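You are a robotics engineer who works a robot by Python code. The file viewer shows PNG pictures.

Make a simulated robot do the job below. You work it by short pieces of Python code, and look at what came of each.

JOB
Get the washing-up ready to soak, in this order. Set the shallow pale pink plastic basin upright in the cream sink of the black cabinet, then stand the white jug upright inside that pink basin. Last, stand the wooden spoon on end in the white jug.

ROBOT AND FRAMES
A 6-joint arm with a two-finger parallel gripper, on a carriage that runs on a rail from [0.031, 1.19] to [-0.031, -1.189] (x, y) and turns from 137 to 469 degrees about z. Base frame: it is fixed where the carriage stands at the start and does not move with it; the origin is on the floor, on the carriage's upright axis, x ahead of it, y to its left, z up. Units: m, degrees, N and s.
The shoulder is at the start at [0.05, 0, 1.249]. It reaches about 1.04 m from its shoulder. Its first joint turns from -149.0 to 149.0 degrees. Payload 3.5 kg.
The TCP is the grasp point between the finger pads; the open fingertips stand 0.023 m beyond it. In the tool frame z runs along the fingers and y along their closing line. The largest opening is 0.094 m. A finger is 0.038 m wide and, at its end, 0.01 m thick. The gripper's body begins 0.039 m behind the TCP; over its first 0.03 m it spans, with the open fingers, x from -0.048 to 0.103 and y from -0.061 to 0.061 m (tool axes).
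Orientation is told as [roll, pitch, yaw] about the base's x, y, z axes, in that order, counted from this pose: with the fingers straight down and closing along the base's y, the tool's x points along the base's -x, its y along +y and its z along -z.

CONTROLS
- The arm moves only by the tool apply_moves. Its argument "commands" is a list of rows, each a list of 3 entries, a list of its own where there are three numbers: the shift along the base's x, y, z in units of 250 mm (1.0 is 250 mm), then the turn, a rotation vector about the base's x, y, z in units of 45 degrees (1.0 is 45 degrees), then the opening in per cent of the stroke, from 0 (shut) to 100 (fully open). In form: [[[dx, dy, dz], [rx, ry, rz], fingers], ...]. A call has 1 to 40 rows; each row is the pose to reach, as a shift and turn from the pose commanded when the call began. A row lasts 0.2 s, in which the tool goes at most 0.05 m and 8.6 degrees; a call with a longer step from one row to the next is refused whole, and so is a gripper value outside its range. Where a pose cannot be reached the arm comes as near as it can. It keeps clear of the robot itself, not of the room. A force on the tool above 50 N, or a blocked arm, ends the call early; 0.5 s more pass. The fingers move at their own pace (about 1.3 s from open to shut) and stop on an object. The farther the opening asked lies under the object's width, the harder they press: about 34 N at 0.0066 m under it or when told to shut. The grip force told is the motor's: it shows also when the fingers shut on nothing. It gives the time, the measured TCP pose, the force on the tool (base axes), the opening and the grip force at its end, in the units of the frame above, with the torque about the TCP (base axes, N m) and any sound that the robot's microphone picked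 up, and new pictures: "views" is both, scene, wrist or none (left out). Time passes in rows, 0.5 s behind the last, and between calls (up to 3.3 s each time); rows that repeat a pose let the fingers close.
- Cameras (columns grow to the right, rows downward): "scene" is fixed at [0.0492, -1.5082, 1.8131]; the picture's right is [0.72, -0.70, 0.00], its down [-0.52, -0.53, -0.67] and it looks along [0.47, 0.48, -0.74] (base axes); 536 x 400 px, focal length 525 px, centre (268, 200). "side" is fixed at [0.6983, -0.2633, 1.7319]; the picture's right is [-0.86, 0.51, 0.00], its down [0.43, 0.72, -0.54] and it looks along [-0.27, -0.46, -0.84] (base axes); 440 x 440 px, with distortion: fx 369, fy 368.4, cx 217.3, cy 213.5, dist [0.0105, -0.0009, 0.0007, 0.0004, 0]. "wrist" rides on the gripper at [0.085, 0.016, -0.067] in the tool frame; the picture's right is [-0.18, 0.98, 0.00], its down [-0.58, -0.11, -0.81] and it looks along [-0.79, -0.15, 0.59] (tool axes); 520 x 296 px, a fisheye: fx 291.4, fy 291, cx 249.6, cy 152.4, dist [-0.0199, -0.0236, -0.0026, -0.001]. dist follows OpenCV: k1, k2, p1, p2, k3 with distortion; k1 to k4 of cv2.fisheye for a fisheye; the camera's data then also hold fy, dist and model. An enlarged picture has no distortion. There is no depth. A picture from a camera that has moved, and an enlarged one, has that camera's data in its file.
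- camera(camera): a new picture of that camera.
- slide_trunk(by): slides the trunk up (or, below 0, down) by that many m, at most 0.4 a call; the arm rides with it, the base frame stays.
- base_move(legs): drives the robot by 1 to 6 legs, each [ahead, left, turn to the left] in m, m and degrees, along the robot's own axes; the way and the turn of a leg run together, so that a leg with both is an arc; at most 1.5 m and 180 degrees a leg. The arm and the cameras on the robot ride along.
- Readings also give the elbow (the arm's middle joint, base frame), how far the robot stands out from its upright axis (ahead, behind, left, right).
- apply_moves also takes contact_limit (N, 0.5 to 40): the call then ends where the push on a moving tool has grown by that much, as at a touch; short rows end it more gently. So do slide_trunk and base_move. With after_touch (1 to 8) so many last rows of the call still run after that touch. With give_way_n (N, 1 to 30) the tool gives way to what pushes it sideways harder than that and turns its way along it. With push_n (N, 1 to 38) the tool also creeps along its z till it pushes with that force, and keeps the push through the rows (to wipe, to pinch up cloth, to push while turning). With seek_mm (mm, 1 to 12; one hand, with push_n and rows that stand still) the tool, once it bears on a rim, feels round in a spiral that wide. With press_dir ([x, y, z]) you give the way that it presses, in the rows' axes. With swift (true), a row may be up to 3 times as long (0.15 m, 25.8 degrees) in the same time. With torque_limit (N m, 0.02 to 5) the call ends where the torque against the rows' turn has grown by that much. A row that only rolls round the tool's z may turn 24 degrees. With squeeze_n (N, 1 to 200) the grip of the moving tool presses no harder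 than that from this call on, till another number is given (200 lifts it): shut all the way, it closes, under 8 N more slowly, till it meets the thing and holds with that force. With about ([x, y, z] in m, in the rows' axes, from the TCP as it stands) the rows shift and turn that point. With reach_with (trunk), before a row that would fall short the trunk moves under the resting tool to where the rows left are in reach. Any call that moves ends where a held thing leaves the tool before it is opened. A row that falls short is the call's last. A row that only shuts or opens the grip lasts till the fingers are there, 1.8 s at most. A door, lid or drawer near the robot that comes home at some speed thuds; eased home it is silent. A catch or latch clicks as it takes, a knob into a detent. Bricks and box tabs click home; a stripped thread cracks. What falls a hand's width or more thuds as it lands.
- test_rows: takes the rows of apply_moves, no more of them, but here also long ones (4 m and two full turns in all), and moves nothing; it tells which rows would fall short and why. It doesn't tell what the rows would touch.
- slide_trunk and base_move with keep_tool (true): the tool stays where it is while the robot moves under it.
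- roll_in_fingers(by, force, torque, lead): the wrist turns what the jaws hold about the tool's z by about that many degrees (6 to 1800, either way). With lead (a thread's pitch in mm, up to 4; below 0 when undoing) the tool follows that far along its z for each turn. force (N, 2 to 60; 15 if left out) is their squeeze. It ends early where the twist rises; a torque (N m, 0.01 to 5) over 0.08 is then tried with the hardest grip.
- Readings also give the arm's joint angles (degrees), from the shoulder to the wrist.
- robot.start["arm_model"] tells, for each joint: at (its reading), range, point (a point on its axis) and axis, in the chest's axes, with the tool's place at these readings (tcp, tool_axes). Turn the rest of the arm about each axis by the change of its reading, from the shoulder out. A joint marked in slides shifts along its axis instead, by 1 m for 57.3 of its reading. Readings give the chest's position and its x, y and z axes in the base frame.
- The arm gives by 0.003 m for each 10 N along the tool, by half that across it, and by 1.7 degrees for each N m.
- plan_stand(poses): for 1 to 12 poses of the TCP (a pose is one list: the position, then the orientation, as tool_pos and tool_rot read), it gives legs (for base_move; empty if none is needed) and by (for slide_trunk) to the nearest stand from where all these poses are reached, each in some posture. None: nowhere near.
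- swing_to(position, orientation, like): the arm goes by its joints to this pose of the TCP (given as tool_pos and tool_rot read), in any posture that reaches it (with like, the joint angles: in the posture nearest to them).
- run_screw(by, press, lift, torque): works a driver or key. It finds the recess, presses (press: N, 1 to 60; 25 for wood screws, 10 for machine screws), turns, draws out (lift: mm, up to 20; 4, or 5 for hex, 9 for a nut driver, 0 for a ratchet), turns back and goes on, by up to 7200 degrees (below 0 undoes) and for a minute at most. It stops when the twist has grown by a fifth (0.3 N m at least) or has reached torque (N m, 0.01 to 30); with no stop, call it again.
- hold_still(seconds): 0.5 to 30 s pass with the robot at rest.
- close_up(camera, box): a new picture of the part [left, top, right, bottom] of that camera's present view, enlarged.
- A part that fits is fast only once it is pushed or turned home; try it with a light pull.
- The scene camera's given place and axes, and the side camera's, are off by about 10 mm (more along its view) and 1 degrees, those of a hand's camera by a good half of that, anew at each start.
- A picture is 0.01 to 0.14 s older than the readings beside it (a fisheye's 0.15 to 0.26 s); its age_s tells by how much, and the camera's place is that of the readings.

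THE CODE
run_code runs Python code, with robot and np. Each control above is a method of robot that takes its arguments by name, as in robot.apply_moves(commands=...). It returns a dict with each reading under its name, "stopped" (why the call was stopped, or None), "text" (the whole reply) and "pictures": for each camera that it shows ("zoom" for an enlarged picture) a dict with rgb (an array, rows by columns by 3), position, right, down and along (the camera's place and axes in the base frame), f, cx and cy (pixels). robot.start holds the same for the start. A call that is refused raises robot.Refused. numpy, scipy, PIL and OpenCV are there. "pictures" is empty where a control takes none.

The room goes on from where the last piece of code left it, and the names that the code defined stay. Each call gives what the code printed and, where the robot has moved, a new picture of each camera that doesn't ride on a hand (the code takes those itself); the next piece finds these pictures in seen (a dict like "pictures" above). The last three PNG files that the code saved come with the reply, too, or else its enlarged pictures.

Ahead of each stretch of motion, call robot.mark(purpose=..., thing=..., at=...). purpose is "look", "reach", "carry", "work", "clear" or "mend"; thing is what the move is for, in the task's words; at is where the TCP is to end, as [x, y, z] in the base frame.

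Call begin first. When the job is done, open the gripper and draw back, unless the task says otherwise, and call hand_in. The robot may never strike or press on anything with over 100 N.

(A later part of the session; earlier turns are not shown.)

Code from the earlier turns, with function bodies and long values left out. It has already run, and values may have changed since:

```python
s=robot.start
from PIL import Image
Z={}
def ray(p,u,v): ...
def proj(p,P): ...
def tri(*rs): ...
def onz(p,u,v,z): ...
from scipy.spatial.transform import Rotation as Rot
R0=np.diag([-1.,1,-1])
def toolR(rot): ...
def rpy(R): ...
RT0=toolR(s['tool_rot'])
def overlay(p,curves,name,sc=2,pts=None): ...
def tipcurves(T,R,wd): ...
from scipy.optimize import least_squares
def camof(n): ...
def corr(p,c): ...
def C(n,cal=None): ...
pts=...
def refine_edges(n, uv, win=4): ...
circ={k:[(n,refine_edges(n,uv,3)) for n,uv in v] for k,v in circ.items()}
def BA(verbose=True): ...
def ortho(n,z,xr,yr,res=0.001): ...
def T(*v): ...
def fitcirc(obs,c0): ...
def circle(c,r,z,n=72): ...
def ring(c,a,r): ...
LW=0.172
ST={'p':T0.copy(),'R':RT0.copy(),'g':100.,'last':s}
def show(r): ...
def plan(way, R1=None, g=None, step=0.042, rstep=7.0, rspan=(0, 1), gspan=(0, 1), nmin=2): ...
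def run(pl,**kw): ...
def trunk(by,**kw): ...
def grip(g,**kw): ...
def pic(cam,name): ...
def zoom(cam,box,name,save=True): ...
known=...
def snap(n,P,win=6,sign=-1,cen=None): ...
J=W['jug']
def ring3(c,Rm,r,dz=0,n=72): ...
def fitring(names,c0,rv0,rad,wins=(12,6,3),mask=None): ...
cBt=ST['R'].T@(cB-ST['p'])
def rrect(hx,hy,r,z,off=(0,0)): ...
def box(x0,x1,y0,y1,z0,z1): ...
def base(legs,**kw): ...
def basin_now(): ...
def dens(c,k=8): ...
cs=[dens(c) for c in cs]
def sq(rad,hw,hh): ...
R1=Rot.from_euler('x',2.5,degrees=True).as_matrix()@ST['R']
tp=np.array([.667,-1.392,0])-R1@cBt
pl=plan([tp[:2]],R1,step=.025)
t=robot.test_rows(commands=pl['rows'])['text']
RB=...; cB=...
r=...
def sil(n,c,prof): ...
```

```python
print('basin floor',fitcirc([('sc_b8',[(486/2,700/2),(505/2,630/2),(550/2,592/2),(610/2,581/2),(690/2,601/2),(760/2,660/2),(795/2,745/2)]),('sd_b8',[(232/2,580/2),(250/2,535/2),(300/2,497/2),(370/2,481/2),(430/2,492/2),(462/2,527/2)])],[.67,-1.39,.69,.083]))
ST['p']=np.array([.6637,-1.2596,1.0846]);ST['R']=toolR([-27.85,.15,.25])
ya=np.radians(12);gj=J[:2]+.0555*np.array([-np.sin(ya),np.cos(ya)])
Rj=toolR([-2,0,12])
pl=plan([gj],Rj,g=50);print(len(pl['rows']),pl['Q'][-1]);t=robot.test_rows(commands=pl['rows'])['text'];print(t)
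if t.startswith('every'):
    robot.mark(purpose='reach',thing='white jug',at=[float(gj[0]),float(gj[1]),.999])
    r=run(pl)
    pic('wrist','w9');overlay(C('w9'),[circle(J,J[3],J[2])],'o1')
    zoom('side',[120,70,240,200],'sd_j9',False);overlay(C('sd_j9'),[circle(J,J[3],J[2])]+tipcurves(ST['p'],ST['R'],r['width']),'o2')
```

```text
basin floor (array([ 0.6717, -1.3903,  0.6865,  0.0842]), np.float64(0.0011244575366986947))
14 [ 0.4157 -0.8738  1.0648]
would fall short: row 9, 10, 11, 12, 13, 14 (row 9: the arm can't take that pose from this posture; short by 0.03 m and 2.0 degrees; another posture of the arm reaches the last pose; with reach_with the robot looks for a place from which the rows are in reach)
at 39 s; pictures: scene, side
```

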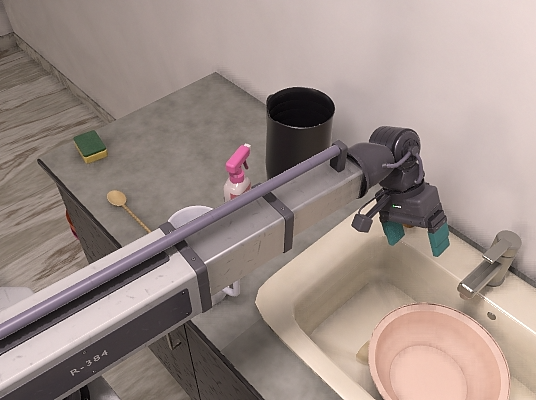

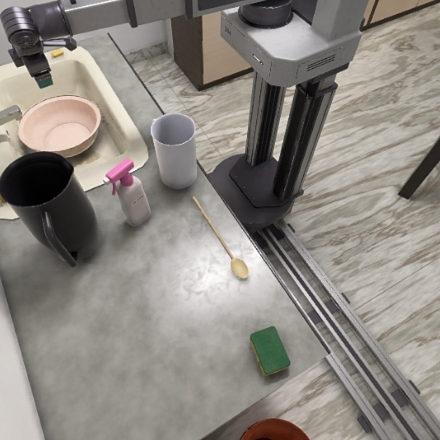

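```python
import copy
def tst(rows): 
    t=robot.test_rows(commands=rows)['text'];return t[:200]
print(pl['Q'][7:11])
for dz in (-.003,-.002,-.001,.001,.002,.003):
    rows=copy.deepcopy(pl['rows'])
    for i,x in enumerate(rows): x[0][2]+=dz/.25*min(1,(i+1)/4)
    print(dz,tst(rows))
print('fine',tst(plan([gj],Rj,g=50,step=.02)['rows']))
print('arc',tst(plan([(.57,-1.04),gj],Rj,g=50)['rows']))
print('last',tst(pl['rows'][-1:]))
```

```text
[[ 0.5397 -1.0667  1.0705]
 [ 0.5181 -1.0332  1.0689]
 [ 0.4966 -0.9996  1.0675]
 [ 0.475  -0.9661  1.0664]]
-0.003 every row is in reach
-0.002 every row is in reach
-0.001 every row is in reach
0.001 would fall short: row 4, 5, 6, 7, 8, 9, 10, 11, 12, 13, 14 (row 4: the arm can't take that pose from this posture; short by 0.01 m and 1.0 degrees; another posture of the arm reaches the last pose; wi
0.002 would fall short: row 3, 4, 5, 6, 7, 8, 9, 10, 11, 12, 13, 14 (row 3: the arm can't take that pose from this posture; short by 0.01 m and 1.0 degrees; no clear posture reaches the last pose from here;
0.003 would fall short: row 3, 4, 5, 6, 7, 8, 9, 10, 11, 12, 13, 14 (row 3: the arm can't take that pose from this posture; short by 0.029 m and 2.0 degrees; no clear posture reaches the last pose from here
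fine every row is in reach
arc would fall short: row 9, 10, 11, 12, 13, 14 (row 9: the arm can't take that pose from this posture; short by 0.04 m and 3.0 degrees; another posture of the arm reaches the last pose; with reach_with t
last would fall short: row 1 (row 1: the arm can't take that pose from this posture; short by 0.414 m and 26.0 degrees; another posture of the arm reaches the last pose; with reach_with the robot looks for
at 39 s; pictures: scene, side
```

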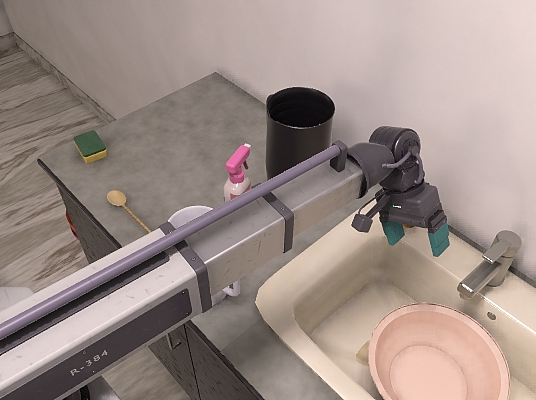

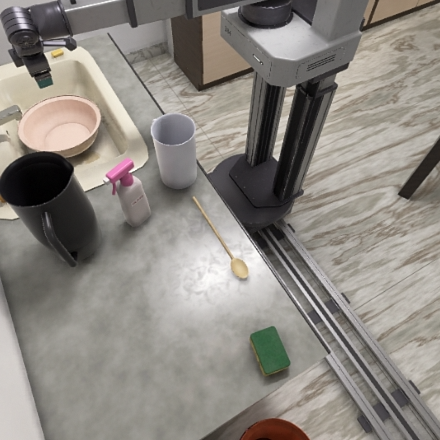

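```python
def withdz(pl,dz):
    q=copy.deepcopy(pl)
    for i,x in enumerate(q['rows']): x[0][2]+=dz/.25*min(1,(i+1)/min(3,len(q['rows'])))
    return q
def fitz(pl):
    ok=[dz for dz in np.arange(-.005,.0051,.001) if tst(withdz(pl,dz)['rows']).startswith('every')]
    print('ok dz',np.round(ok,3))
    return withdz(pl,float(np.mean(ok))) if ok else None
pl=fitz(pl)
robot.mark(purpose='reach',thing='white jug',at=[float(gj[0]),float(gj[1]),.999])
r=run(pl)
pic('wrist','w9');overlay(C('w9'),[circle(J,J[3],J[2])],'o1')
zoom('side',[120,70,240,200],'sd_j9',False);overlay(C('sd_j9'),[circle(J,J[3],J[2])]+tipcurves(ST['p'],ST['R'],r['width']),'o2')
```

```text
ok dz [-0.003 -0.002 -0.001]
{'stopped': None, 'time': 40.9, 'tool_pos': [0.545, -1.0769, 1.0707], 'tool_rot': [-15.6, 0.6, 5.9], 'wrist_force': [0.0, 0.8, 0.2], 'torque': [-0.01, 0.02, 0.01], 'width': 0.0654, 'grip_force': 0.1, 'joint angles': [-7.6, 0.0, 3.6, 3.6, -15.6, -91.1, 1.8], 'robot x, y, heading': [-0.0278, -1.1019, 0.1], 'chest position': [-0.0274, -1.1007, 1.2363]}
  | out of reach, approached as far as the arm can: row 7 (row 7: the arm can't take that pose from this posture; short by 0.01 m and 1.0 degrees)
  | joints allow a turn about the tool's z of: [170.0, -170.0]
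at 41 s; pictures: scene, side, o1.png, o2.png
```

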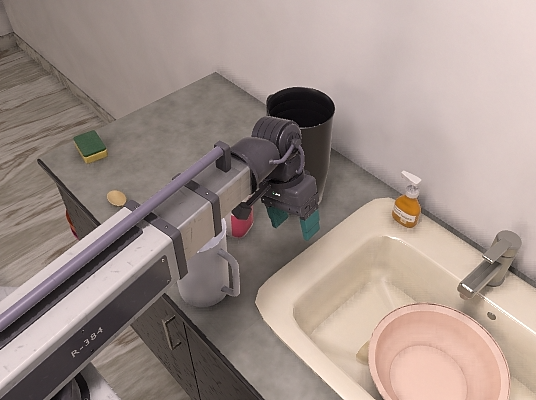

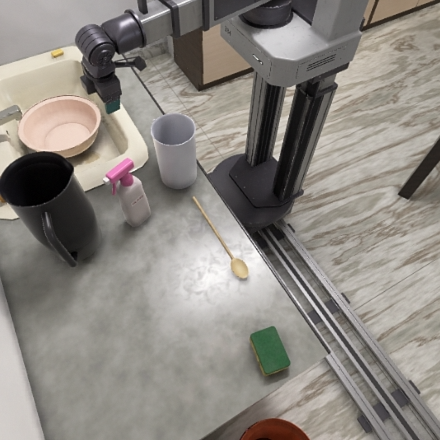

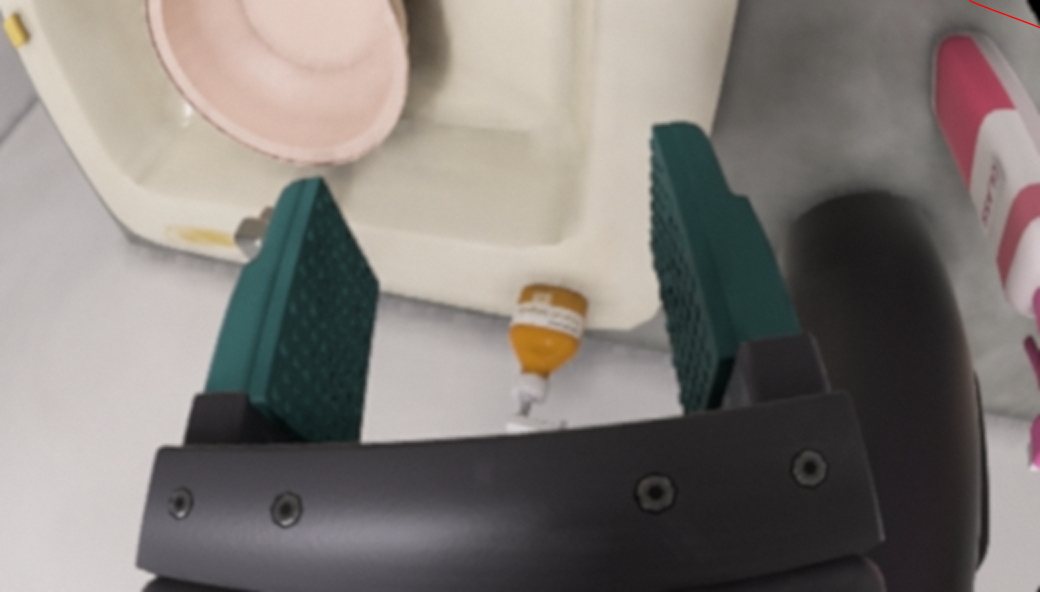

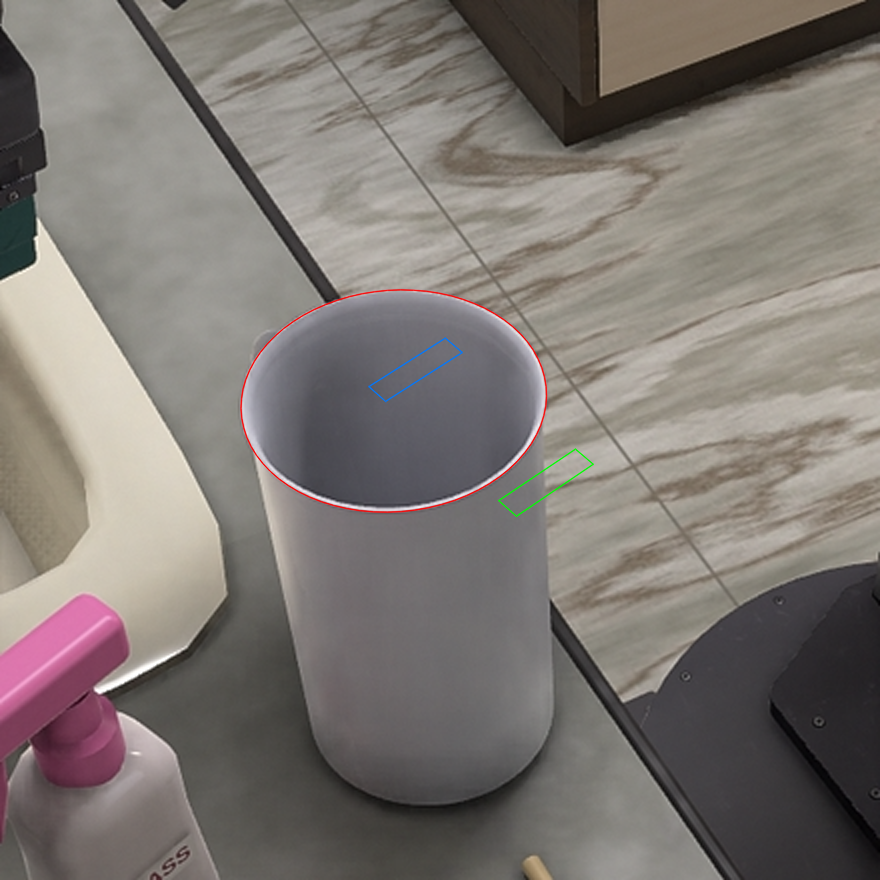

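```python
def run(pl,**kw):
    r=robot.apply_moves(commands=pl['rows'],**kw);show(r)
    r['bad']=bool(r['stopped']) or 'out of reach' in r['text']
    if r['bad']: ST.update(p=np.array(r['tool_pos']),R=toolR(r['tool_rot']),g=pl['g'] if ST['g']==pl['g'] else r['width']/.094*100)
    else: ST.update(p=pl['Q'][-1].copy(),R=pl['Rs'][-1],g=pl['g'])
    return r
ST.update(p=np.array(r['tool_pos']),R=toolR(r['tool_rot']),g=69.)
print(r['chest axes'])
for st in (.042,.03,.025,.019,.014):
    pl=plan([gj],Rj,g=50,step=st);print(st,len(pl['rows']));fitz(pl)
print([round(dz,4) for dz in np.arange(-.006,.0061,.0005) if tst([[[0,0,dz/.25],[0,0,0],69]]).startswith('every')])
```

```text
[[1.0, 0.0034, -0.0002], [-0.0034, 1.0, 0.0001], [0.0002, -0.0001, 1.0]]
0.042 9
ok dz [-0.004 -0.003 -0.002 -0.001]
0.03 11
ok dz [-0.003 -0.002 -0.001]
0.025 13
ok dz [-0.003 -0.002 -0.001  0.   ]
0.019 16
ok dz [-0.003 -0.002 -0.001  0.   ]
0.014 20
ok dz [-0.003 -0.002 -0.001  0.   ]
[np.float64(-0.003), np.float64(-0.0025), np.float64(-0.002), np.float64(-0.0015), np.float64(-0.001), np.float64(-0.0005), np.float64(0.0), np.float64(0.0005), np.float64(0.001), np.float64(0.0015), np.float64(0.002), np.float64(0.0025)]
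at 41 s; pictures: scene, side
```

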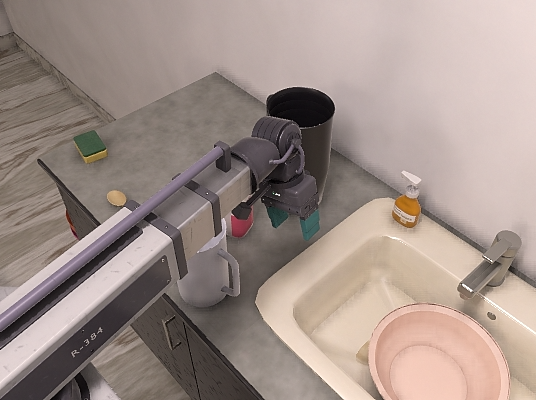

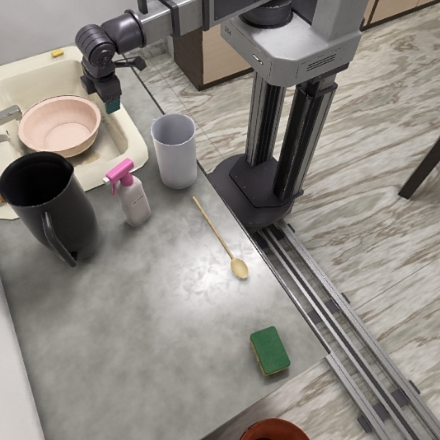

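```python
import time
def ok(rows): return tst(rows).startswith('every')
def centre_rows(pl,every=1,verbose=True):
    q=copy.deepcopy(pl);rows=q['rows'];n=len(rows);base_=[x[0][2] for x in rows];offs=np.zeros(n);last=-1;cur=0.;log=[]
    for i in sorted(set(list(range(every-1,n,every))+[n-1])):
        def tr(dz):
            rr=copy.deepcopy(rows[:i+1])
            for k in range(last+1,i+1): rr[k][0][2]=base_[k]+cur/.25
            rr[i][0][2]=base_[i]+dz/.25
            return ok(rr)
        c=next((cur+d for d in (0,-.002,.002,-.004,.004) if tr(cur+d)),None)
        if c is None: print('row',i+1,'not reachable',tst(rows[:i+1]));return None
        e=[]
        for sg in (-1,1):
            lo,hi=0,.008
            for _ in range(4):
                m=(lo+hi)/2
                if tr(c+sg*m): lo=m
                else: hi=m
            e.append(c+sg*(lo+hi)/2)
        new=float(np.mean(e))
        for k in range(last+1,i+1): offs[k]=cur+(new-cur)*(k-last)/(i-last);rows[k][0][2]=float(base_[k]+offs[k]/.25)
        cur=new;last=i;log.append((i+1,round(e[0]*1e3,1),round(e[1]*1e3,1)))
    if verbose: print(log)
    q['Q'][1:,2]+=offs
    return q
t0=time.time()
pl0=plan([gj],Rj,g=50,step=.03);pl=centre_rows(pl0);print(time.time()-t0)
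```

```text
[(1, -3.3, 2.3), (2, -3.8, 1.8), (3, -3.8, 1.3), (4, -4.5, 0.5), (5, -4.8, 0.3), (6, -5.0, 0.0), (7, -4.8, 0.3), (8, -5.0, 0.0), (9, -5.2, -0.2), (10, -5.0, 0.0), (11, -4.8, 0.3)]
22.964958906173706
at 41 s; pictures: scene, side
```

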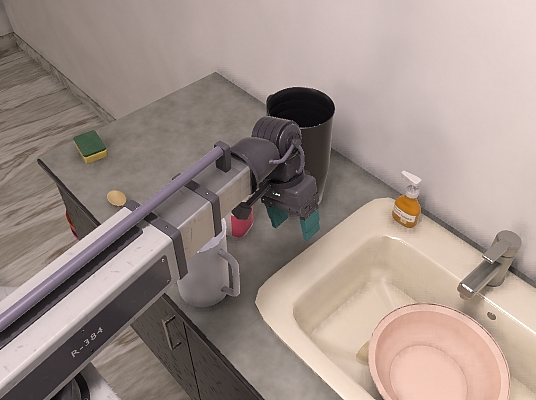

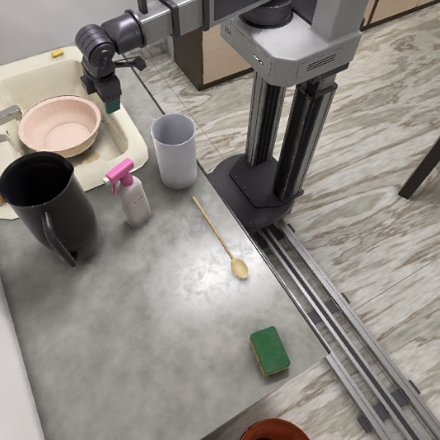

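```python
robot.mark(purpose='reach',thing='white jug',at=[float(gj[0]),float(gj[1]),.999])
r=run(pl);print(ST['p'],rpy(ST['R']))
pic('wrist','w9');overlay(C('w9'),[circle(J,J[3],J[2])],'o1')
zoom('side',[120,70,240,200],'sd_j9',False);overlay(C('sd_j9'),[circle(J,J[3],J[2])]+tipcurves(np.array(r['tool_pos']),toolR(r['tool_rot']),r['width']),'o2')
```

```text
{'stopped': None, 'time': 42.2, 'tool_pos': [0.5067, -1.0168, 1.0668], 'tool_rot': [-11.8, 0.8, 7.6], 'wrist_force': [0.2, -0.5, -0.5], 'torque': [-0.01, 0.01, -0.03], 'width': 0.0592, 'grip_force': 0.3, 'joint angles': [-13.7, 0.0, 2.8, 2.8, -11.7, -92.1, 5.9], 'robot x, y, heading': [-0.0278, -1.1019, 0.1], 'chest position': [-0.0274, -1.1006, 1.2361]}
  | out of reach, approached as far as the arm can: row 4 (row 4: the arm can't take that pose from this posture; short by 0.01 m and 1.0 degrees)
  | joints allow a turn about the tool's z of: [160.0, -170.0]
[ 0.5067 -1.0168  1.0668] [-11.8   0.8   7.6]
at 42 s; pictures: scene, side, o1.png, o2.png
```

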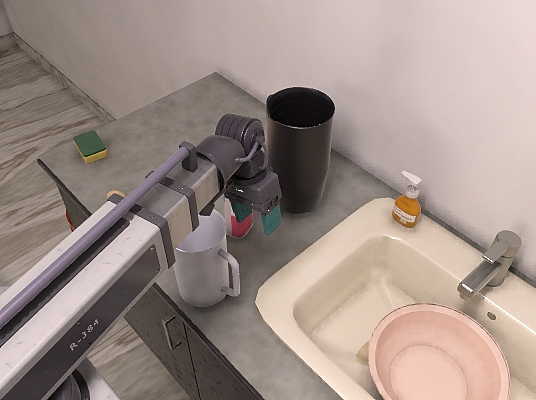

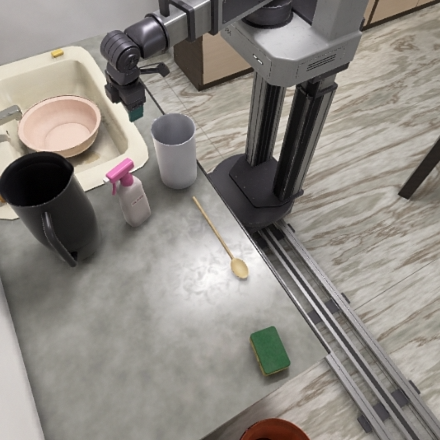

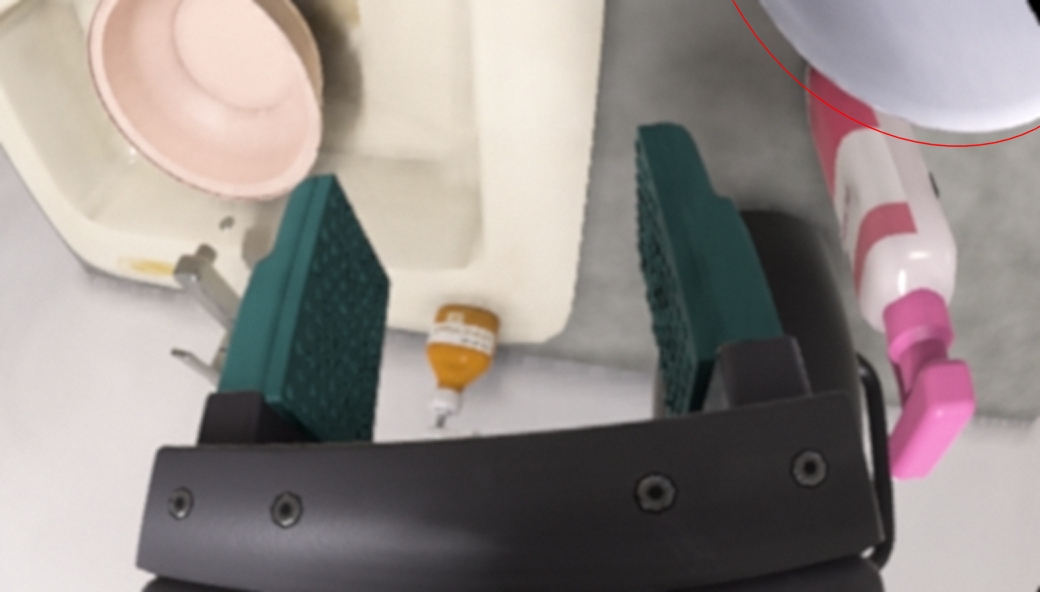

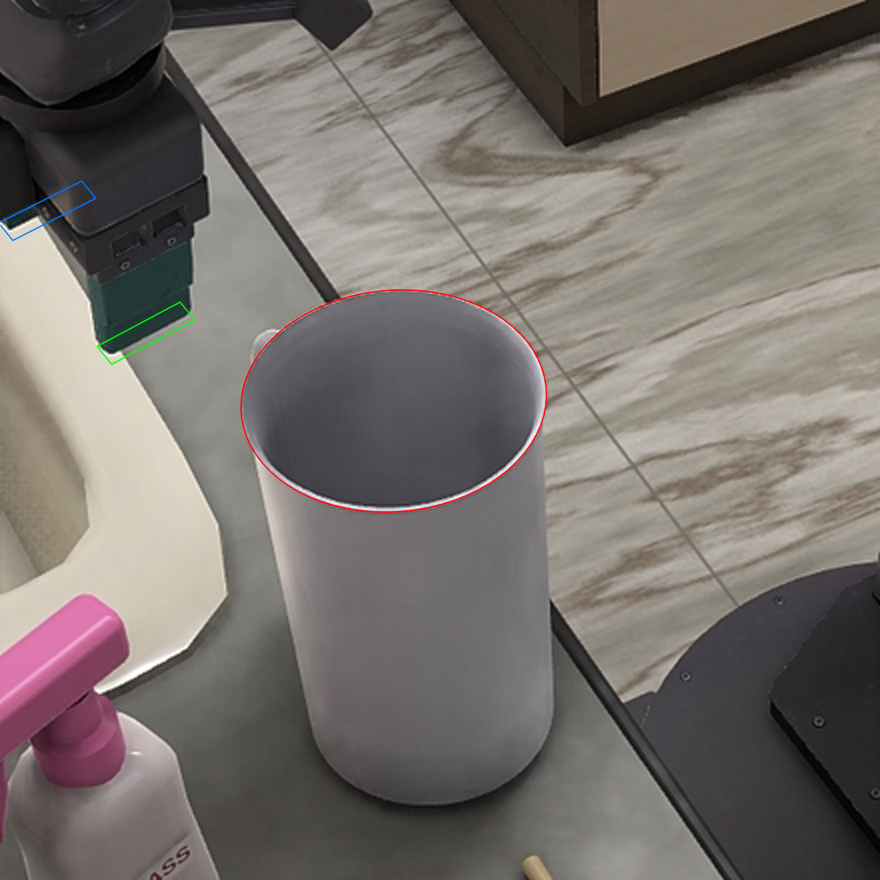

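```python
print(r['text'])
ST['g']=63.
print([round(dz,4) for dz in np.arange(-.005,.0051,.0005) if ok([[[0,0,dz/.25],[0,0,0],63]])])
print('translate');centre_rows(plan([gj],None,step=.03),every=2)
print('translate back');centre_rows(plan([(.66,-1.26)],None,step=.04),every=3)
print('rotate');centre_rows(plan([ST['p'][:2]+[.0001,0]],Rj,rstep=2.5),every=2)
```

```text
time: 42.2
tool_pos: [0.5067, -1.0168, 1.0668]
tool_rot: [-11.8, 0.8, 7.6]
wrist_force: [0.2, -0.5, -0.5]
torque: [-0.01, 0.01, -0.03]
width: 0.0592
grip_force: 0.3
joint angles: [-13.7, 0.0, 2.8, 2.8, -11.7, -92.1, 5.9]
elbow: [0.4083, -1.0061, 1.239]
out of reach, approached as far as the arm can: row 4 (row 4: the arm can't take that pose from this posture; short by 0.01 m and 1.0 degrees)
joints allow a turn about the tool's z of: [160.0, -170.0]
trunk travel left (down, up): [-0.762, 0.208]
robot x, y, heading: [-0.0278, -1.1019, 0.1]
stands out: [0.583, 0.218, 2.505, 0.301]
chest position: [-0.0274, -1.1006, 1.2361]
chest axes: [[1.0, 0.0034, -0.0001], [-0.0034, 1.0, 0.0], [0.0001, 0.0, 1.0]]
[np.float64(-0.0035), np.float64(-0.003), np.float64(-0.0025), np.float64(-0.002), np.float64(-0.0015), np.float64(-0.001), np.float64(-0.0005), np.float64(-0.0), np.float64(0.0005), np.float64(0.001), np.float64(0.0015), np.float64(0.002)]
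translate
[(2, -3.8, 1.2), (4, -3.5, 1.5), (6, -2.8, 2.3), (8, -3.5, 1.5), (9, -3.8, 1.7)]
translate back
[(3, -3.3, 1.8), (6, -2.5, 2.5), (9, -3.3, 1.8), (10, -3.5, 1.5)]
rotate
[(2, -3.8, 2.3), (4, -4.0, 2.0), (6, -3.8, 2.3), (7, -4.0, 2.0)]
at 42 s; pictures: scene, side
```

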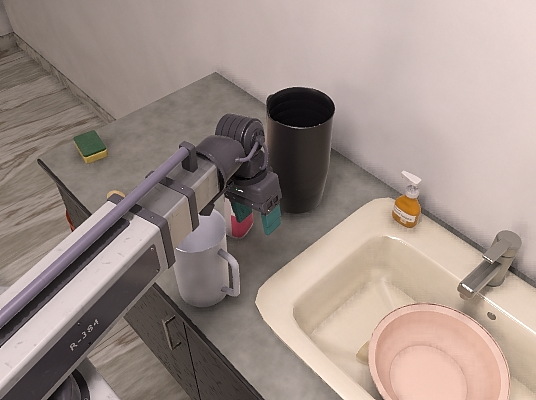

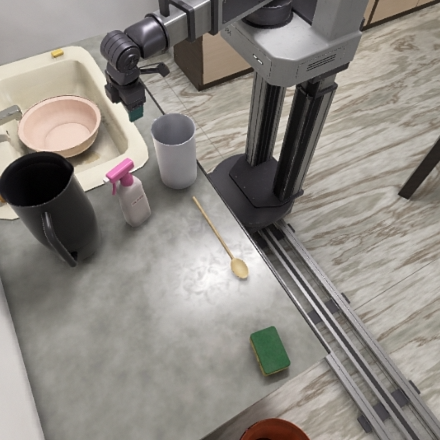

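```python
p=Z['w0'];Z['wT']=dict(p,position=np.array([.085,.016,-.067]),right=RT0.T@p['right'],down=RT0.T@p['down'],along=RT0.T@p['along'])
known+=[('wT',329/2,291/2,np.array([-.019,-.047,.023])),('wT',264/2,187/2,np.array([.019,-.047,.023])),('wT',721/2,119/2,np.array([.019,.047,.023])),('wT',712/2,247/2,np.array([-.019,.047,.023]))]
T9=np.array(r['tool_pos']);RT9=toolR(r['tool_rot'])
known+=[('sd_j9',108/2,355/2,T9+RT9@[-.019,.0296+.009,.023]),('sd_j9',191/2,313/2,T9+RT9@[.019,.0296+.009,.023])]
print(RT9.T@(Z['w9']['position']-T9))
Image.fromarray(Z['w9']['rgb'][:100,360:]).resize((960,600),Image.BICUBIC).save('o1.png')
circ['jug'].append(('w9',np.array([(762,5),(785,38),(815,68),(850,95),(880,111),(920,125),(960,131),(1000,130),(1030,124)])/2-.25))
pts['overflow']+=[('w5',702/2,67/2),('w9',226/2,223/2)]
W=BA(False);J=W['jug']
overlay(C('w9'),[circle(J,J[3],J[2]),circle([.671,-1.390],.145,.774)],'o2')
print(W['drain'],W['spoonbowl'],W['spoonneck'],W['corner'])
```

```text
[ 0.0866  0.0166 -0.0671]
cost 77.67875219875532
scene [-0.0028 -0.0057  0.0176] [ 0.8669  0.5117 -0.0086]
side [ 0.0011 -0.0061 -0.0013] [-1.0394  0.5557  0.0663]
wrist [-0.0008 -0.0016  0.0012] [0.0712 0.2337 0.6031]
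basin [ 0.6568 -0.5763  0.897   0.145 ] [0.0007 0.0008 0.0008 0.0002]
jug [ 0.426  -0.9266  1.0141  0.0598] [0.0008 0.0009 0.0008 0.0002]
known sd_fing [-5.4 -3. ]
known sd_fing [-2.6 -0.6]
known sc_f1 [-0.6  0.1]
known sc_f1 [-0.7 -0.3]
known sc_f1 [-0.6 -0.1]
known sc_f1 [-1.3  0. ]
known wT [1.4 0.9]
known wT [-0.2 -0.6]
known wT [ 1.8 -2.8]
known wT [-0.5 -1.3]
known sd_j9 [-2.2  1.5]
known sd_j9 [-2.1  0. ]
[ 0.6714 -1.3783  0.6775] [ 0.4361 -0.5646  0.816 ] [ 0.4346 -0.5962  0.8126] [ 0.3691 -0.2746  0.8052]
at 42 s; pictures: o1.png, o2.png
```

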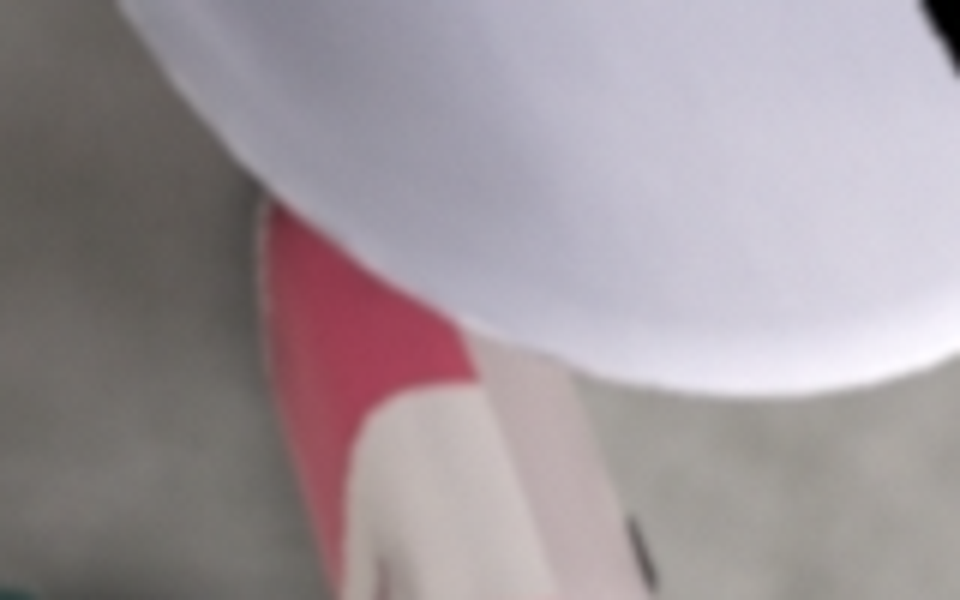

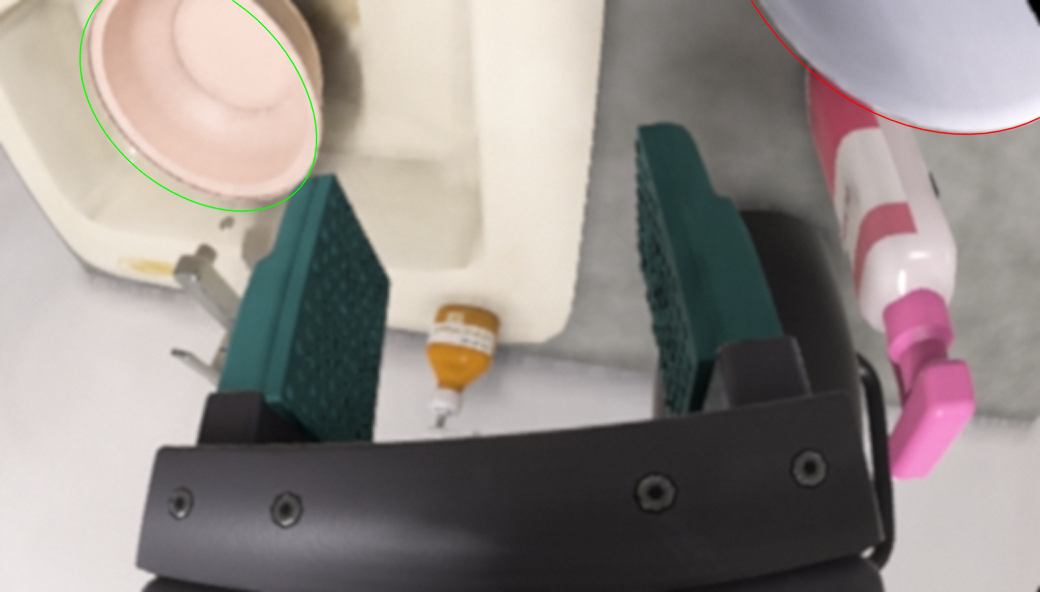

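```python
circ['jug']=[c for c in circ['jug'] if c[0]!='w9'];pts['overflow']=[c for c in pts['overflow'] if c[0]!='w9']
pts['drain']+=[('w6',317,29.5)]
W=BA(False);J=W['jug'];print(W['drain'],W['corner'])
def ik(p,R):
    c=np.array(ST['last']['chest position']);sh=c+[.05,0,0];w_=np.array(p)-LW*R[:,2];d=w_[:2]-sh[:2];a=np.arctan2(d[1],d[0]);rad=np.linalg.norm(d)
    sl=(rad-.400)/2*57.3
    am=s['arm_model'];axes=np.array(am['axis']);at=np.array(am['at'])
    def fk(q):
        M=np.eye(3)
        for i in (0,4,5,6): M=M@Rot.from_rotvec(axes[i]/np.linalg.norm(axes[i])*np.radians(q[i]-at[i])).as_matrix()
        return M@R0
    q0=ST['last']['joint angles']
    res=least_squares(lambda x:Rot.from_matrix(fk([-np.degrees(a),0,sl,sl,*x]).T@R).as_rotvec(),q0[4:])
    return [float(v) for v in [-np.degrees(a),0,sl,sl,*res.x]]
def swing(xy,R):
    wz=ST['last']['chest position'][2];p=np.array([xy[0],xy[1],wz+LW*R[2,2]]);q=ik(p,R);print('to',p,np.round(q,1))
    r=robot.swing_to(position=p.tolist(),orientation=rpy(R).tolist(),like=q);show(r)
    ST.update(p=np.array(r['tool_pos']),R=toolR(r['tool_rot']));return r
print(ik(ST['p'],ST['R']))
gj=J[:2]+.0555*np.array([-np.sin(ya),np.cos(ya)])
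robot.mark(purpose='reach',thing='white jug',at=[float(gj[0]),float(gj[1]),.998])
r=swing(gj,Rj)
zoom('side',[120,70,240,200],'sd_j10',False);overlay(C('sd_j10'),[circle(J,J[3],J[2])]+tipcurves(np.array(r['tool_pos']),toolR(r['tool_rot']),r['width']),'o2')
pic('wrist','w10');overlay(C('w10'),[circle(J,J[3],J[2]),circle([.671,-1.390],.145,.774)],'o1')
```

```text
cost 67.69505491108659
scene [ 0.0007 -0.0075  0.0189] [ 0.817   0.3688 -0.0412]
side [-0.0009 -0.0028 -0.0023] [-0.8545  0.6403 -0.0624]
wrist [-0.0007 -0.0023  0.0002] [-0.0984  0.2583  0.703 ]
basin [ 0.6572 -0.5757  0.8967  0.1449] [0.0007 0.0008 0.0009 0.0003]
jug [ 0.4273 -0.9268  1.0146  0.06  ] [0.0008 0.001  0.001  0.0002]
known sd_fing [-4.8 -2.3]
known sd_fing [-1.6  0.5]
known sc_f1 [-1.4  0.7]
known sc_f1 [-1.3  0.3]
known sc_f1 [-0.8  0.3]
known sc_f1 [-1.6  0.5]
known wT [1.6 1.6]
known wT [0.1 0.9]
known wT [ 0.4 -1.3]
known wT [-1.7 -0.7]
known sd_j9 [-0.4  1. ]
known sd_j9 [-0.3 -0.2]
[ 0.6717 -1.3773  0.6773] [ 0.3691 -0.2743  0.8065]
[-13.871666349127592, 0.0, 2.7575994130098507, 2.7575994130098507, -11.65558428513418, -92.07266560510723, 5.988492451186154]
to [ 0.4158 -0.8725  1.0642] [-30.8   0.    1.6   1.6  -1.9 -90.7  18.8]
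{'stopped': None, 'time': 43.5, 'tool_pos': [0.4158, -0.8726, 1.0642], 'tool_rot': [-2.0, -0.1, 11.8], 'wrist_force': [0.2, 0.3, 0.4], 'torque': [-0.01, 0.03, -0.01], 'width': 0.0592, 'grip_force': 0.0, 'joint angles': [-30.7, 0.0, 1.6, 1.6, -1.9, -90.6, 19.1], 'robot x, y, heading': [-0.0278, -1.1019, 0.1], 'chest position': [-0.0275, -1.1005, 1.2362]}
at 43 s; pictures: scene, side, o2.png, o1.png
```

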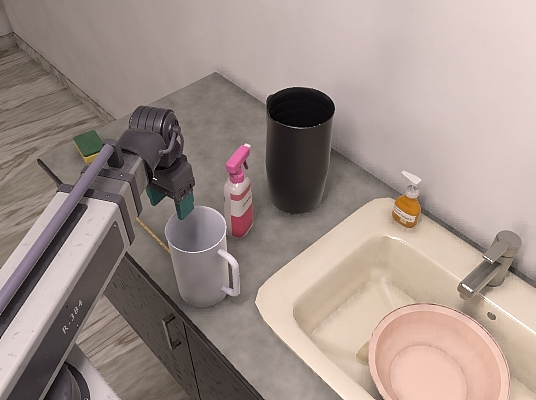

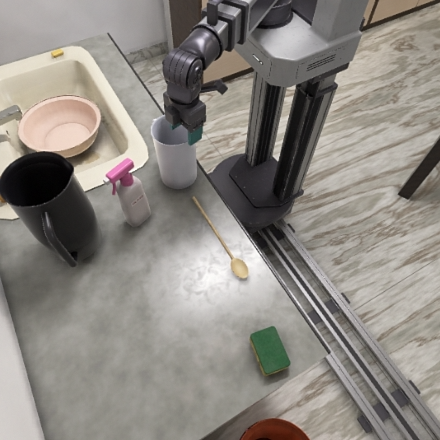

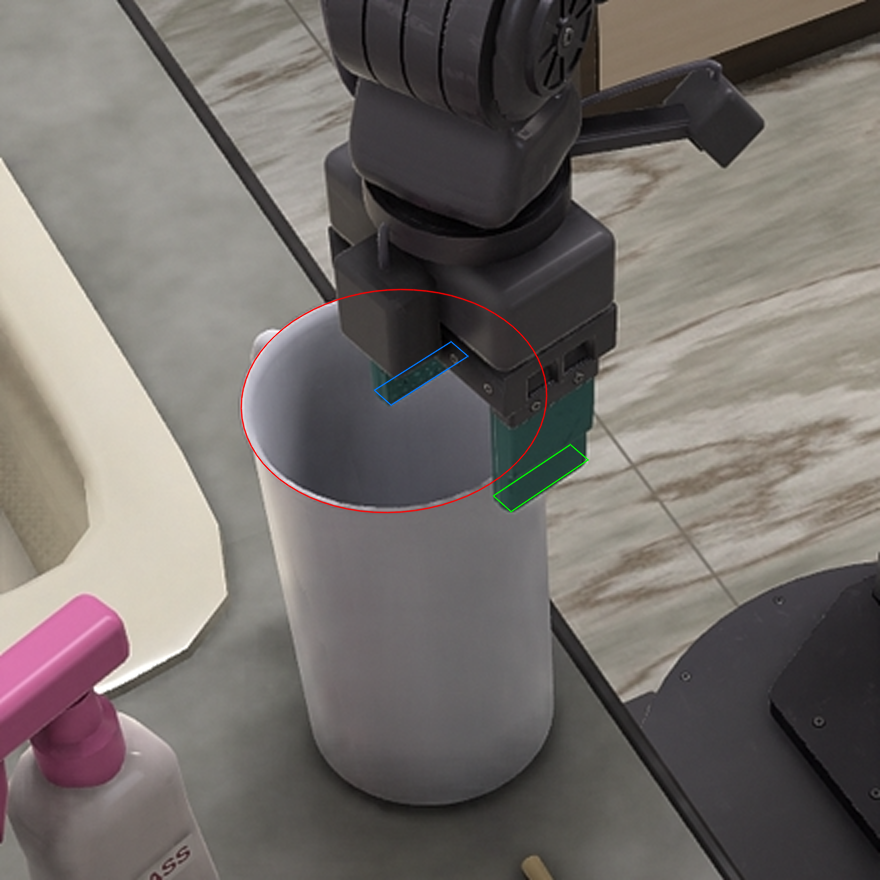

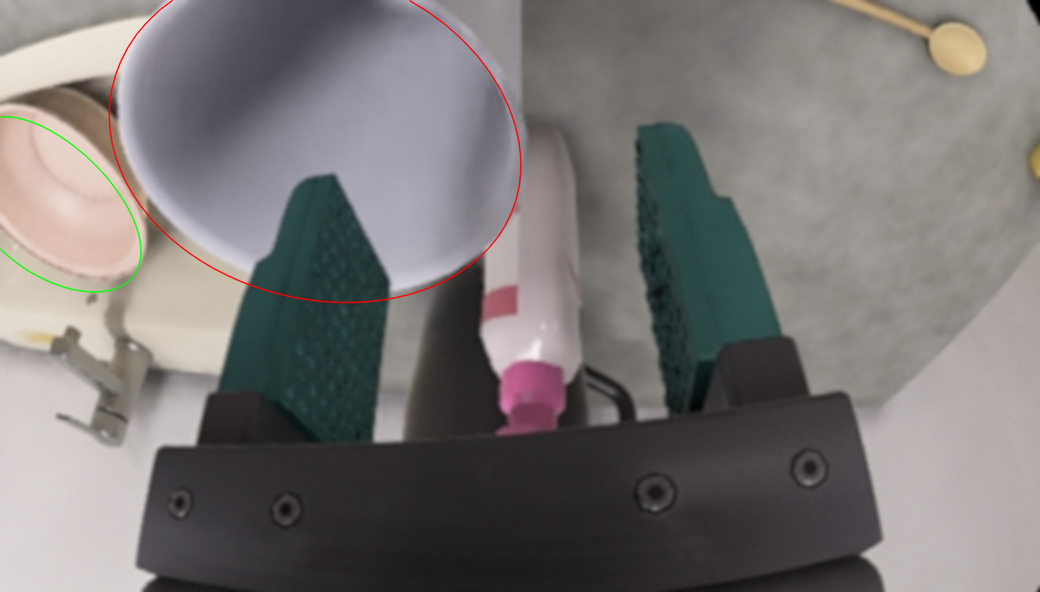

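```python
r=trunk(.997-ST['p'][2])
pic('wrist','w11');overlay(C('w11'),[circle(J,J[3],J[2]),W['spoonbowl'][None]],'o1')
zoom('side',[120,70,240,200],'sd_j11',False);overlay(C('sd_j11'),[circle(J,J[3],J[2])]+tipcurves(np.array(r['tool_pos']),toolR(r['tool_rot']),r['width']),'o2')
```

```text
{'stopped': None, 'time': 44.7, 'tool_pos': [0.4161, -0.8721, 0.9964], 'tool_rot': [-1.8, 0.1, 11.8], 'wrist_force': [0.2, -0.1, 0.6], 'torque': [-0.02, -0.02, -0.06], 'width': 0.0592, 'grip_force': 0.0, 'joint angles': [-30.6, 0.0, 1.6, 1.6, -1.7, -90.6, 19.0], 'robot x, y, heading': [-0.0278, -1.1018, 0.1], 'chest position': [-0.0274, -1.1018, 1.1684]}
at 45 s; pictures: scene, side, o1.png, o2.png
```

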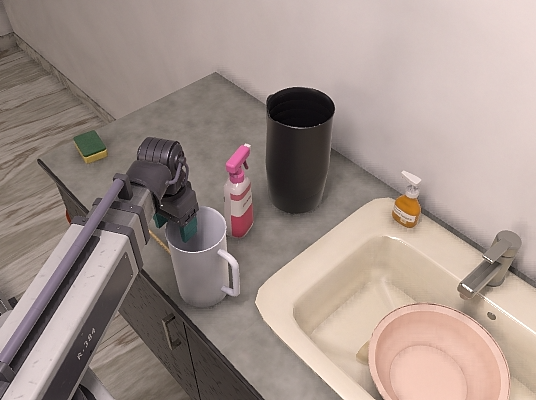

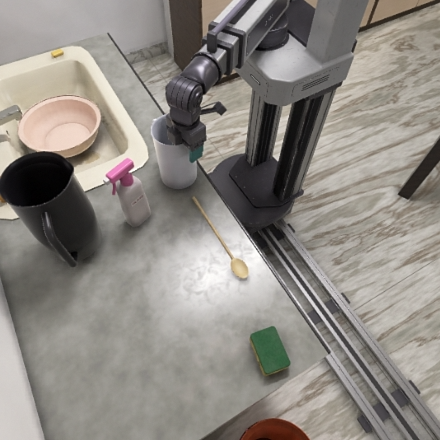

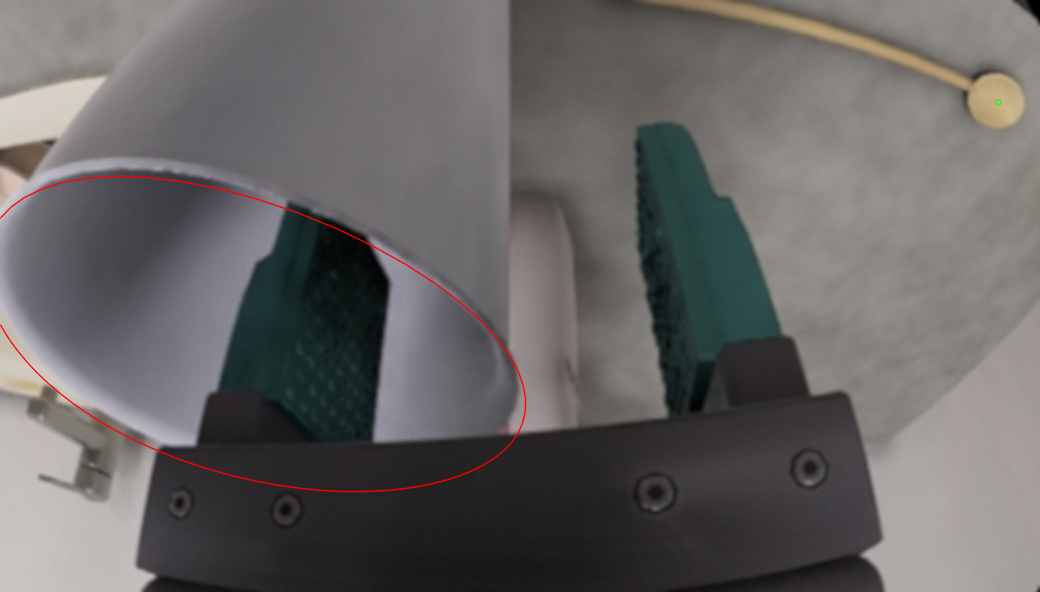

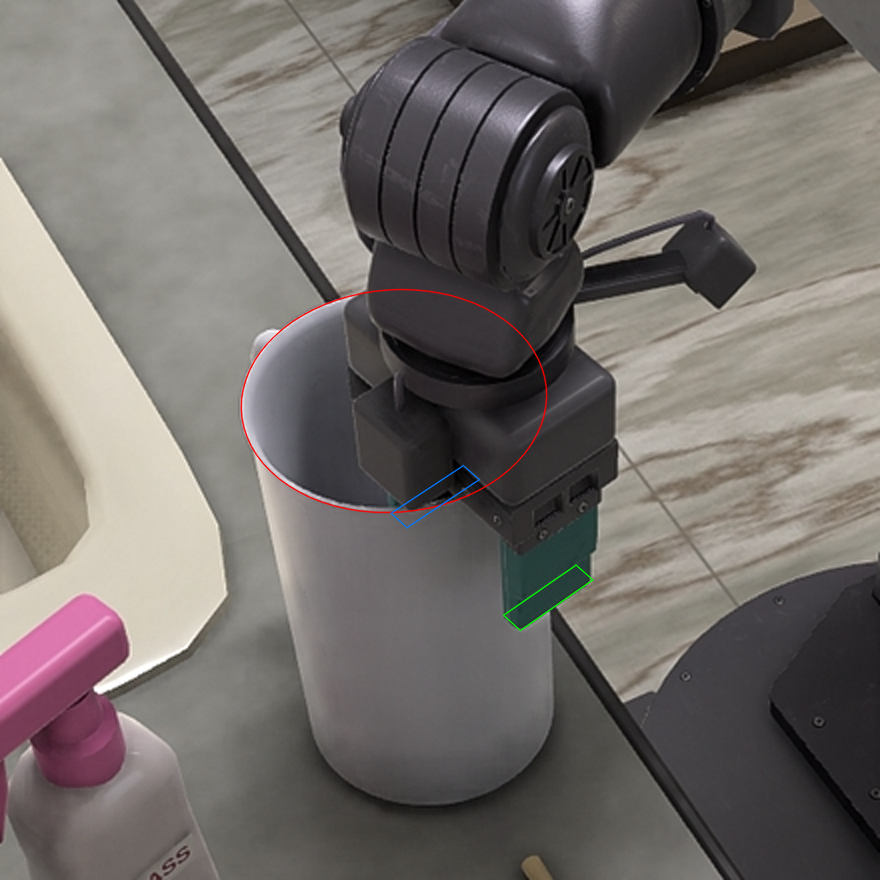

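```python
r=grip(0)
pic('wrist','w12')
if .002<r['width']<.012:
    robot.mark(purpose='carry',thing='white jug',at=[.658,-1.335,.877])
    r=trunk(.06)
pic('wrist','w13');Image.fromarray(np.vstack([Z['w12']['rgb'],Z['w13']['rgb']])).resize((780,888)).save('o1.png')
zoom('side',[120,70,240,200],'sd_j13',False);zoom('scene',[130,160,280,310],'sc_j13',False)
dz=ST['p'][2]-.9964
cs2=[circle(J,.06,J[2]+dz),circle(J,.0555,.82+dz),circle(J,.048,.806+dz)]
overlay(C('sd_j13'),cs2,'o2');overlay(C('sc_j13'),cs2,'o3')
```

```text
{'stopped': None, 'time': 45.9, 'tool_pos': [0.4162, -0.8721, 0.9963], 'tool_rot': [-1.6, 0.0, 11.8], 'wrist_force': [0.3, -0.1, 0.0], 'torque': [0.07, 0.01, -0.01], 'width': 0.007, 'grip_force': 33.9, 'joint angles': [-30.6, 0.0, 1.6, 1.6, -1.6, -90.5, 18.9], 'robot x, y, heading': [-0.0278, -1.1018, 0.1], 'chest position': [-0.0273, -1.1017, 1.1684]}
  | mean force: [-0.26, 0.21, -0.27]
  | joints allow a turn about the tool's z of: [150.0, -190.0]
{'stopped': None, 'time': 47.0, 'tool_pos': [0.4151, -0.8729, 1.059], 'tool_rot': [-1.5, 0.0, 11.8], 'wrist_force': [-0.5, 0.2, -1.8], 'torque': [0.07, 0.02, -0.02], 'width': 0.007, 'grip_force': 34.0, 'joint angles': [-30.6, 0.0, 1.6, 1.6, -1.5, -90.5, 18.9], 'robot x, y, heading': [-0.0278, -1.1018, 0.1], 'chest position': [-0.0288, -1.1004, 1.2311]}
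at 47 s; pictures: scene, side, o1.png, o2.png, o3.png
```

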